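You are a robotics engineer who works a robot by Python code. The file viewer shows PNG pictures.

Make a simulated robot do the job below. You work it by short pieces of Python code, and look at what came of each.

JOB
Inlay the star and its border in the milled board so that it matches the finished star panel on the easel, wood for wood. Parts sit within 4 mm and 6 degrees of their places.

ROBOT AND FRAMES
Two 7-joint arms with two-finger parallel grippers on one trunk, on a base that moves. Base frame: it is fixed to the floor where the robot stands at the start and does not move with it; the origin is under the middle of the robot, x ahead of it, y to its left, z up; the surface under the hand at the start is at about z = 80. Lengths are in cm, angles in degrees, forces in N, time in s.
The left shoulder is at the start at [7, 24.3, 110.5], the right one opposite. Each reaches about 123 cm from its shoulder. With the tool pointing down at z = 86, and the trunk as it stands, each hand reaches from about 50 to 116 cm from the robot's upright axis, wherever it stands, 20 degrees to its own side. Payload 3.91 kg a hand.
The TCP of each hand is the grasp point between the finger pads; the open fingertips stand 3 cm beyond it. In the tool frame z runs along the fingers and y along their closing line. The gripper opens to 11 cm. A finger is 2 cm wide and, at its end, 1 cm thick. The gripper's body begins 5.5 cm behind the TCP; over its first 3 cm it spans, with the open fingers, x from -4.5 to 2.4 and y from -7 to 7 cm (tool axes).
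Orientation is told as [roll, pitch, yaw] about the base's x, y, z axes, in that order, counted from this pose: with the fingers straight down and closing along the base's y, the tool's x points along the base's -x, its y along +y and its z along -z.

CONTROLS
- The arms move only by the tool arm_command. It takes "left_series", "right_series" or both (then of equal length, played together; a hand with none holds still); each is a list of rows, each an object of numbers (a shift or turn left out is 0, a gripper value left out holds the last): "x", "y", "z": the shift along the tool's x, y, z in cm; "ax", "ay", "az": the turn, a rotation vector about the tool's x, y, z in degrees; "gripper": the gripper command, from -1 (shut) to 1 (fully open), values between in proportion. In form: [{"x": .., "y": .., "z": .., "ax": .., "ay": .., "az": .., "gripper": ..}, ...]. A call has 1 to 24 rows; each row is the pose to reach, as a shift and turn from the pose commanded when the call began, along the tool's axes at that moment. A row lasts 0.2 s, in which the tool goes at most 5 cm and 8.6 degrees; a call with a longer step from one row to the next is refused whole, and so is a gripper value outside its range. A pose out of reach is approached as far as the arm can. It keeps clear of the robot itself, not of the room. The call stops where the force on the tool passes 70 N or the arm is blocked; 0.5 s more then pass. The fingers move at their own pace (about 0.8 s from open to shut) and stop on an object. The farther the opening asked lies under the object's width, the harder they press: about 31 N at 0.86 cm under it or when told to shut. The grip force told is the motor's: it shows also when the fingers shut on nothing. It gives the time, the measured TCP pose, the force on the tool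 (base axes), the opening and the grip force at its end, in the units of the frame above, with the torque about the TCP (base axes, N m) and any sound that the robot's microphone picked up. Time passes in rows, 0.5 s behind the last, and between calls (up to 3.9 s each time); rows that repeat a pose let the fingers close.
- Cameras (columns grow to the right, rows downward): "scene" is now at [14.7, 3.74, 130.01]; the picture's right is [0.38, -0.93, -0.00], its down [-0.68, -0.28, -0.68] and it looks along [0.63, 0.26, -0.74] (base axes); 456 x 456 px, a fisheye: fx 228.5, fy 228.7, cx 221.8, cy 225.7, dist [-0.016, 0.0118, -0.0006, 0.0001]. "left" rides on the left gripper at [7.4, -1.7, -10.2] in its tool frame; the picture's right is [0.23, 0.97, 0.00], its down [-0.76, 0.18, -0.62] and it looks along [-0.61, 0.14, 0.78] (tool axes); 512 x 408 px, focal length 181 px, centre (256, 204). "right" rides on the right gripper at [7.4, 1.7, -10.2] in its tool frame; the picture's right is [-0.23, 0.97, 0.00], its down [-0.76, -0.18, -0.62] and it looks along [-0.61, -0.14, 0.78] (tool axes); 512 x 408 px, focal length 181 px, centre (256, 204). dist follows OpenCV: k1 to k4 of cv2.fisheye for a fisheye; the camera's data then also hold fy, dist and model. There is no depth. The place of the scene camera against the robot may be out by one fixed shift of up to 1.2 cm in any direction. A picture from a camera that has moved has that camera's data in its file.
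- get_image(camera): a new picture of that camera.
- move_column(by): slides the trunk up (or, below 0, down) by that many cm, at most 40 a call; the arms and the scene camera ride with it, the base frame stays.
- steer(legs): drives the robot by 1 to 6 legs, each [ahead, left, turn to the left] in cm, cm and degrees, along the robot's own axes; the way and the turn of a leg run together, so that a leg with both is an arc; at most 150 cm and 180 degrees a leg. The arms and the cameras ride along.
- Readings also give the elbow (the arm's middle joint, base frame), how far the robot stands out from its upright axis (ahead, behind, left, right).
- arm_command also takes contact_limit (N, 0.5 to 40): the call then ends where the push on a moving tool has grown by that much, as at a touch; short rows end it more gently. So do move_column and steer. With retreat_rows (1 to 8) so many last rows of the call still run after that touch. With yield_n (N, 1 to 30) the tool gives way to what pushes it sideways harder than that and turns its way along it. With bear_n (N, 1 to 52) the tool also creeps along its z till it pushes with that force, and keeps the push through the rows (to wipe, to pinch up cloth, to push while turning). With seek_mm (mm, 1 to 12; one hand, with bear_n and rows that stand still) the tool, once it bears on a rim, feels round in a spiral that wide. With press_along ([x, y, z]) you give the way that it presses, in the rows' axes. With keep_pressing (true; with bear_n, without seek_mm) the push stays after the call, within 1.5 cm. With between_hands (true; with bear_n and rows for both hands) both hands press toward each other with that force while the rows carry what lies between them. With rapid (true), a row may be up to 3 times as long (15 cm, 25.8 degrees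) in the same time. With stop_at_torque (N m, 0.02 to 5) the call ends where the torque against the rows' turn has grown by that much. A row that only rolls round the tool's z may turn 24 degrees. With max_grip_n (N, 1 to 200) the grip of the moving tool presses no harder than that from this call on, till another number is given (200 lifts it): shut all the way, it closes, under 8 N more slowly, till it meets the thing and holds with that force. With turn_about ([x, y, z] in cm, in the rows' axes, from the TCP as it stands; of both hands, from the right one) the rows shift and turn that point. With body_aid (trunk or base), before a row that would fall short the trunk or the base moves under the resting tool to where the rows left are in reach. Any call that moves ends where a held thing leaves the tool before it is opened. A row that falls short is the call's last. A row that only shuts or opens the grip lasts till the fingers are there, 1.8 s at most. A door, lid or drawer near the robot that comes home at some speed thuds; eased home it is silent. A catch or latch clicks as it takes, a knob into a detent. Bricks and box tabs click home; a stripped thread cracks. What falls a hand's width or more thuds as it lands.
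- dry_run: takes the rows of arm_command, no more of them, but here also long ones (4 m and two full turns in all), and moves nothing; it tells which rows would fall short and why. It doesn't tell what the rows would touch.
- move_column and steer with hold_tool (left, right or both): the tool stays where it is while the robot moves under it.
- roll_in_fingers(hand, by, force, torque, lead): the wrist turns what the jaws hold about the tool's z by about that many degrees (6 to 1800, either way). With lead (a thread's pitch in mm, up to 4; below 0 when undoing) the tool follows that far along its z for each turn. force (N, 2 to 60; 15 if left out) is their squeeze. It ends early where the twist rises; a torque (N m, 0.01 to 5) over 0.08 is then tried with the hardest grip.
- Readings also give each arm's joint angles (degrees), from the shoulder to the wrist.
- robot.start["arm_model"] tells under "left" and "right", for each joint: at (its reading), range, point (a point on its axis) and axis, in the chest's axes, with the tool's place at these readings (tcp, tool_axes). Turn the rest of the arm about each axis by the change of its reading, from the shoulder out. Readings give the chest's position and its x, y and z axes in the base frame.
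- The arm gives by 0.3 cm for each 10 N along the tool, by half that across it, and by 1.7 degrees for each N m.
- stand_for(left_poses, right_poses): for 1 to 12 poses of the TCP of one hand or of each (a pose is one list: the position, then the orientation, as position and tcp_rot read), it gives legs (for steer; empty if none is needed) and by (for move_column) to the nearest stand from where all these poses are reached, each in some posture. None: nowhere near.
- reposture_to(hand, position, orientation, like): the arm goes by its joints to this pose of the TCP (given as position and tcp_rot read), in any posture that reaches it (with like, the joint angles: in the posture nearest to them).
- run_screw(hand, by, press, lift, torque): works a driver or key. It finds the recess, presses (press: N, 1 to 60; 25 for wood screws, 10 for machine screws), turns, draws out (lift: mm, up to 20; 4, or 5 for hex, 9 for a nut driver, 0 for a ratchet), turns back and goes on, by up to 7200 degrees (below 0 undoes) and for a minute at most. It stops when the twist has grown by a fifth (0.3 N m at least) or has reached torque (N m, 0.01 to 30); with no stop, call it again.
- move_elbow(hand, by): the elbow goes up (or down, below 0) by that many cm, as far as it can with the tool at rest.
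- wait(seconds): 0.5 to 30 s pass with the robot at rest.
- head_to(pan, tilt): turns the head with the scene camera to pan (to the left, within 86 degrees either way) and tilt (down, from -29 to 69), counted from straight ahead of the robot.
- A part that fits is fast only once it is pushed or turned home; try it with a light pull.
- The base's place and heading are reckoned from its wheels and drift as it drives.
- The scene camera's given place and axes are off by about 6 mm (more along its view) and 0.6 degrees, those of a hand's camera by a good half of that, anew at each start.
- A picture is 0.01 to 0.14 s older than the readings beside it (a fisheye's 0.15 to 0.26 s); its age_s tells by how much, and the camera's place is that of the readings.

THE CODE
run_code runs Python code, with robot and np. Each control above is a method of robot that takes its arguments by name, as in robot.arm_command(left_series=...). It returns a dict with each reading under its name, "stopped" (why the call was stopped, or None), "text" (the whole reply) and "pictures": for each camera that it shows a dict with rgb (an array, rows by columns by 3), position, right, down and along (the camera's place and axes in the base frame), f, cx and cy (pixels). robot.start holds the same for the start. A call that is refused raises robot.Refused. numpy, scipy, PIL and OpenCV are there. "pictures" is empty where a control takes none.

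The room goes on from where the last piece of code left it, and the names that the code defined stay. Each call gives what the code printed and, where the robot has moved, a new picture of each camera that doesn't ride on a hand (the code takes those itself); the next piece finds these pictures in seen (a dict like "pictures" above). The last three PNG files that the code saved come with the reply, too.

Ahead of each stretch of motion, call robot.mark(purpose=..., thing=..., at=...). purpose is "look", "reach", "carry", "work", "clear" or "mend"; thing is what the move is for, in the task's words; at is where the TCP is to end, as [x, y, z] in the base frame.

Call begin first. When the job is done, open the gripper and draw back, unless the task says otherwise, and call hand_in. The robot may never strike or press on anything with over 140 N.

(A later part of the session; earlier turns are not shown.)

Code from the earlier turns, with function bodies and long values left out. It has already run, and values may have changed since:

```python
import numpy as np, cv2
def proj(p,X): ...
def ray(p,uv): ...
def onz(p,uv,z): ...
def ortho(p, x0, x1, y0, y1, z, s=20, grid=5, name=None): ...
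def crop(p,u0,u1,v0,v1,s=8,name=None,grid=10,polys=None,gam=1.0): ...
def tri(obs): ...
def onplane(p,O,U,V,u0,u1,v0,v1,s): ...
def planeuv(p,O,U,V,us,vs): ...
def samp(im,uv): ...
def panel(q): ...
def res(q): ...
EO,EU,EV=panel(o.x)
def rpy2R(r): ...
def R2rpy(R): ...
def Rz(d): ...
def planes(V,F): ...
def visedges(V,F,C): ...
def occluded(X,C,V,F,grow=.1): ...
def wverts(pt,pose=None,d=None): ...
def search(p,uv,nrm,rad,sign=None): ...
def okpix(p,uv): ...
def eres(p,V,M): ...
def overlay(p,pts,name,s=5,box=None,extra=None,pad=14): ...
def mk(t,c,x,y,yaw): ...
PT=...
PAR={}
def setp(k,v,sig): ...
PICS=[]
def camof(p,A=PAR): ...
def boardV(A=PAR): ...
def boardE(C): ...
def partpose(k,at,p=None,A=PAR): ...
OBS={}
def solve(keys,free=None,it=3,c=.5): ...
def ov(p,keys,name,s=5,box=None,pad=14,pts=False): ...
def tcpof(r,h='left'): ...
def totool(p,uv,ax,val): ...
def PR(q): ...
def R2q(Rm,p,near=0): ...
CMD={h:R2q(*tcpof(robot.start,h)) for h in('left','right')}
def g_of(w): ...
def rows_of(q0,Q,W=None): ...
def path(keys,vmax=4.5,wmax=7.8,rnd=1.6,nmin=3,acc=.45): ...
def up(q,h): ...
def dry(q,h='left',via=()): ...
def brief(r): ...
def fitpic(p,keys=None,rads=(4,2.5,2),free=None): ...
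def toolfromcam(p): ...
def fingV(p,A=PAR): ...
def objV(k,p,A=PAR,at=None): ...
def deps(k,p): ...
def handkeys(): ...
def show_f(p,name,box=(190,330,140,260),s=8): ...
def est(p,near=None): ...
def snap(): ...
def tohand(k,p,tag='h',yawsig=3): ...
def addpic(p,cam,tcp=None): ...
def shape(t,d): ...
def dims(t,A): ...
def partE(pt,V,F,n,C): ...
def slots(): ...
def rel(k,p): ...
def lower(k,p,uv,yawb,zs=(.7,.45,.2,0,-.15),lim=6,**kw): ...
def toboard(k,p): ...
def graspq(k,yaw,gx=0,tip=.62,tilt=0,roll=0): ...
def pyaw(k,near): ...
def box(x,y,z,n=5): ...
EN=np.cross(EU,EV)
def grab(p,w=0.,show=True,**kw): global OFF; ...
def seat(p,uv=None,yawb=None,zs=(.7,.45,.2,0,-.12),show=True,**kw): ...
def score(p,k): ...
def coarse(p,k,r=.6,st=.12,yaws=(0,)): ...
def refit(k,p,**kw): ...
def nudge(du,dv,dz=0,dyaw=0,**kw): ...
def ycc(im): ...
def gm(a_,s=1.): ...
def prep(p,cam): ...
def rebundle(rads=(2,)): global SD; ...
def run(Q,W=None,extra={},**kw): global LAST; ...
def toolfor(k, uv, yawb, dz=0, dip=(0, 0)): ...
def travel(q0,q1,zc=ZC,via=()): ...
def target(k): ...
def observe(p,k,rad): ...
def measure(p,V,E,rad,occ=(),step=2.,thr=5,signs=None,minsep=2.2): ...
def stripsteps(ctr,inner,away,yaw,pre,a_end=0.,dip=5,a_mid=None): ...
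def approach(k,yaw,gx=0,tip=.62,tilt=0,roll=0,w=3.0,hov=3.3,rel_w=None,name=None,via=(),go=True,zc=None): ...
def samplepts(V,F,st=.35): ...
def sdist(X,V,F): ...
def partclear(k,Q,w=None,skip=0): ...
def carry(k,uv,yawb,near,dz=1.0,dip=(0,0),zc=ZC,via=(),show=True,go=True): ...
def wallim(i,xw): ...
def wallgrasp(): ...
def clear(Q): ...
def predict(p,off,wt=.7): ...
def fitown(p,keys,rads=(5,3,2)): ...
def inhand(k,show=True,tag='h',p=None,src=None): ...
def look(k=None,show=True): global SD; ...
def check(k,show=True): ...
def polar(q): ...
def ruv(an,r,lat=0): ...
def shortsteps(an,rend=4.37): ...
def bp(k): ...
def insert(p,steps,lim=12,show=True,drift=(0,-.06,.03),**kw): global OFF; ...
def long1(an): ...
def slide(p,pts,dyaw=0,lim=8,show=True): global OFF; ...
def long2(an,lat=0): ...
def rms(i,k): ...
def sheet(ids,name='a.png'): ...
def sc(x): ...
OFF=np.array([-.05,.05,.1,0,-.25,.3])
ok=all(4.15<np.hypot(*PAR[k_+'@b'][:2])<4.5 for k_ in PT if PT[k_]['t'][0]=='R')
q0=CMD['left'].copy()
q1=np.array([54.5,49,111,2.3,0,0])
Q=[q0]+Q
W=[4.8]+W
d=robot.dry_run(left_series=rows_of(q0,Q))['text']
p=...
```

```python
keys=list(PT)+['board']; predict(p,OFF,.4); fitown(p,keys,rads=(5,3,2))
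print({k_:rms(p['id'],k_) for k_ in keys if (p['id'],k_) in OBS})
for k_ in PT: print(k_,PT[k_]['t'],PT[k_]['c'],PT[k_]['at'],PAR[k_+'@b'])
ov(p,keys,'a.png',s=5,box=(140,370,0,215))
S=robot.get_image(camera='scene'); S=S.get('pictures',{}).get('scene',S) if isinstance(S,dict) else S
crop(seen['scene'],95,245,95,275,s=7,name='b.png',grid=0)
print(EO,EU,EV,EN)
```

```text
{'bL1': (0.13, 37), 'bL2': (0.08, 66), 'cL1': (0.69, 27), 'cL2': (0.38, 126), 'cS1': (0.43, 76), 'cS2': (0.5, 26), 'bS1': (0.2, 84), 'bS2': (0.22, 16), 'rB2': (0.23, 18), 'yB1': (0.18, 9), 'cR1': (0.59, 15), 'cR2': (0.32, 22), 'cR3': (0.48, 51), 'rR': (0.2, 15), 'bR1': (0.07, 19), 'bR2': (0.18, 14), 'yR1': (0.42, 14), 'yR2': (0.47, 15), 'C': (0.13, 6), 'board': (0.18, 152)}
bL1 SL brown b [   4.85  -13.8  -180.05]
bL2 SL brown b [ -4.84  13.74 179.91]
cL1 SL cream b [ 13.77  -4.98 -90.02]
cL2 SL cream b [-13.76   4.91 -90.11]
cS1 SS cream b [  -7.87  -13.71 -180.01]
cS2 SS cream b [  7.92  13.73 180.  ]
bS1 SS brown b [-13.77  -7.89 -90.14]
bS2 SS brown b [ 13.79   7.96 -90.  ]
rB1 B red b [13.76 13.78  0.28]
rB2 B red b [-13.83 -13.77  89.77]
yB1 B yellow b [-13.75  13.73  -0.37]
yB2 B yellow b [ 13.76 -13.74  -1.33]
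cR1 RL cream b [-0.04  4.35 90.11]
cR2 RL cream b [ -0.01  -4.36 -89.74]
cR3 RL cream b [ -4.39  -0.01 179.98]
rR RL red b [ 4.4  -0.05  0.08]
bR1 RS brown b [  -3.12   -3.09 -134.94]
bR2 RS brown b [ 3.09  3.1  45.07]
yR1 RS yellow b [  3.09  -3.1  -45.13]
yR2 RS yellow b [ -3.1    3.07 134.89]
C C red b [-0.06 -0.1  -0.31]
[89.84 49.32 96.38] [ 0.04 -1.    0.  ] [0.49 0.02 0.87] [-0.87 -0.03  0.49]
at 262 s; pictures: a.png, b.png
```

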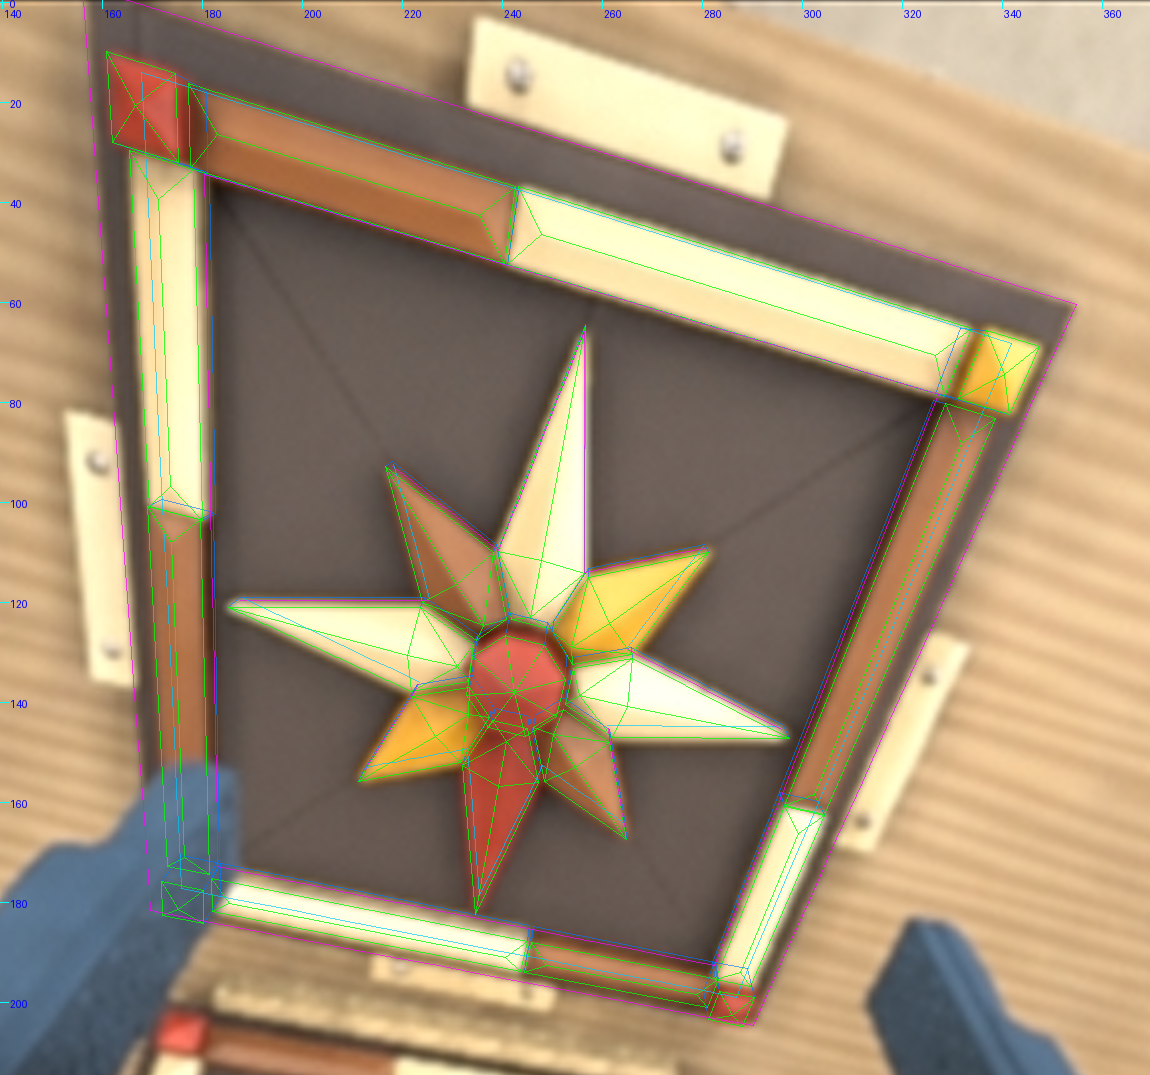

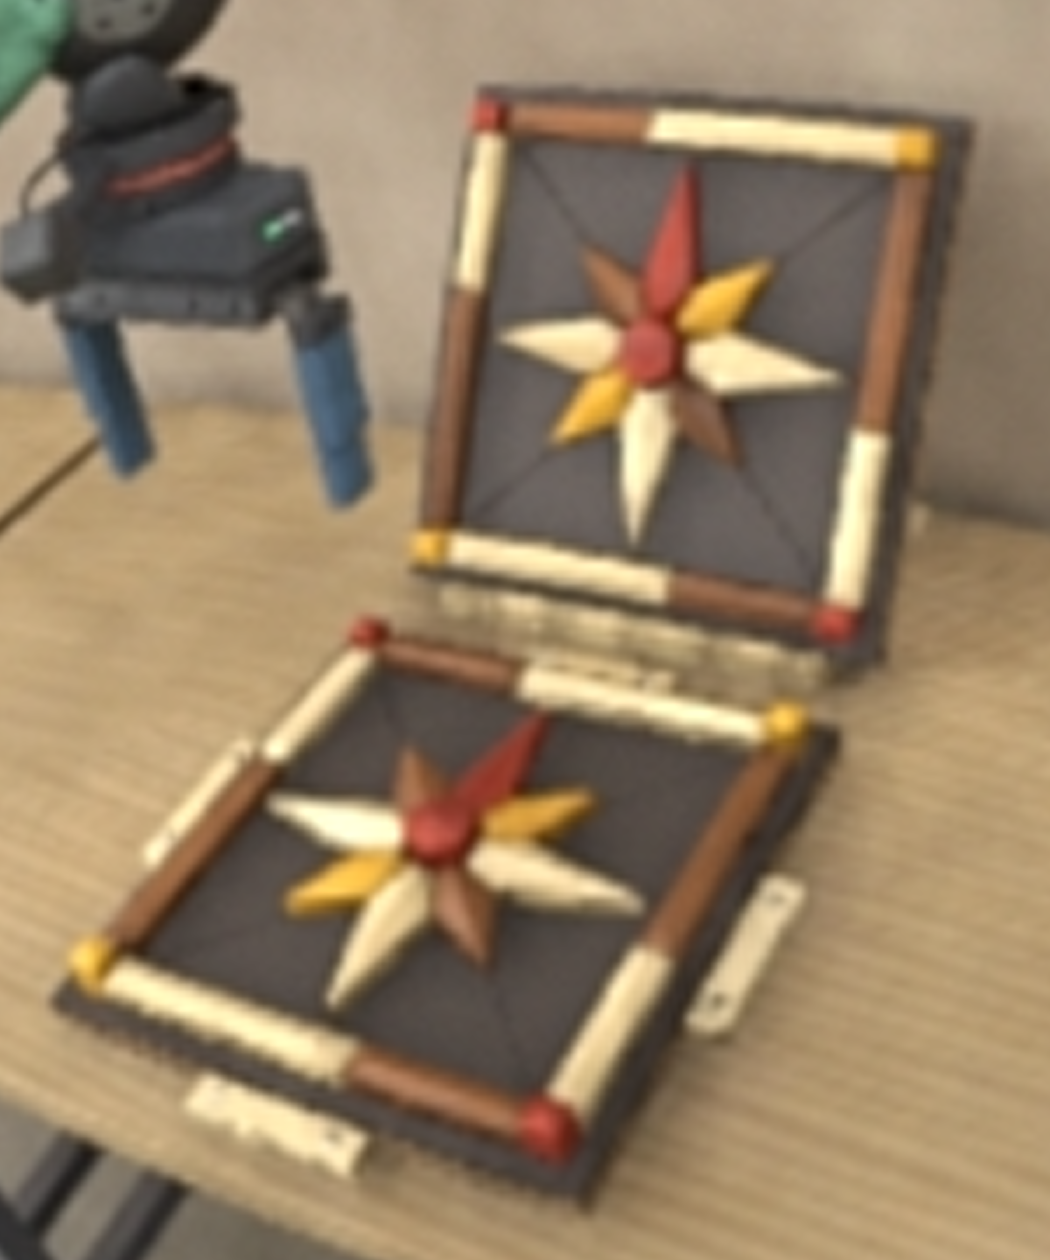

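Request:
hand_in()

```text
Handed in.
```

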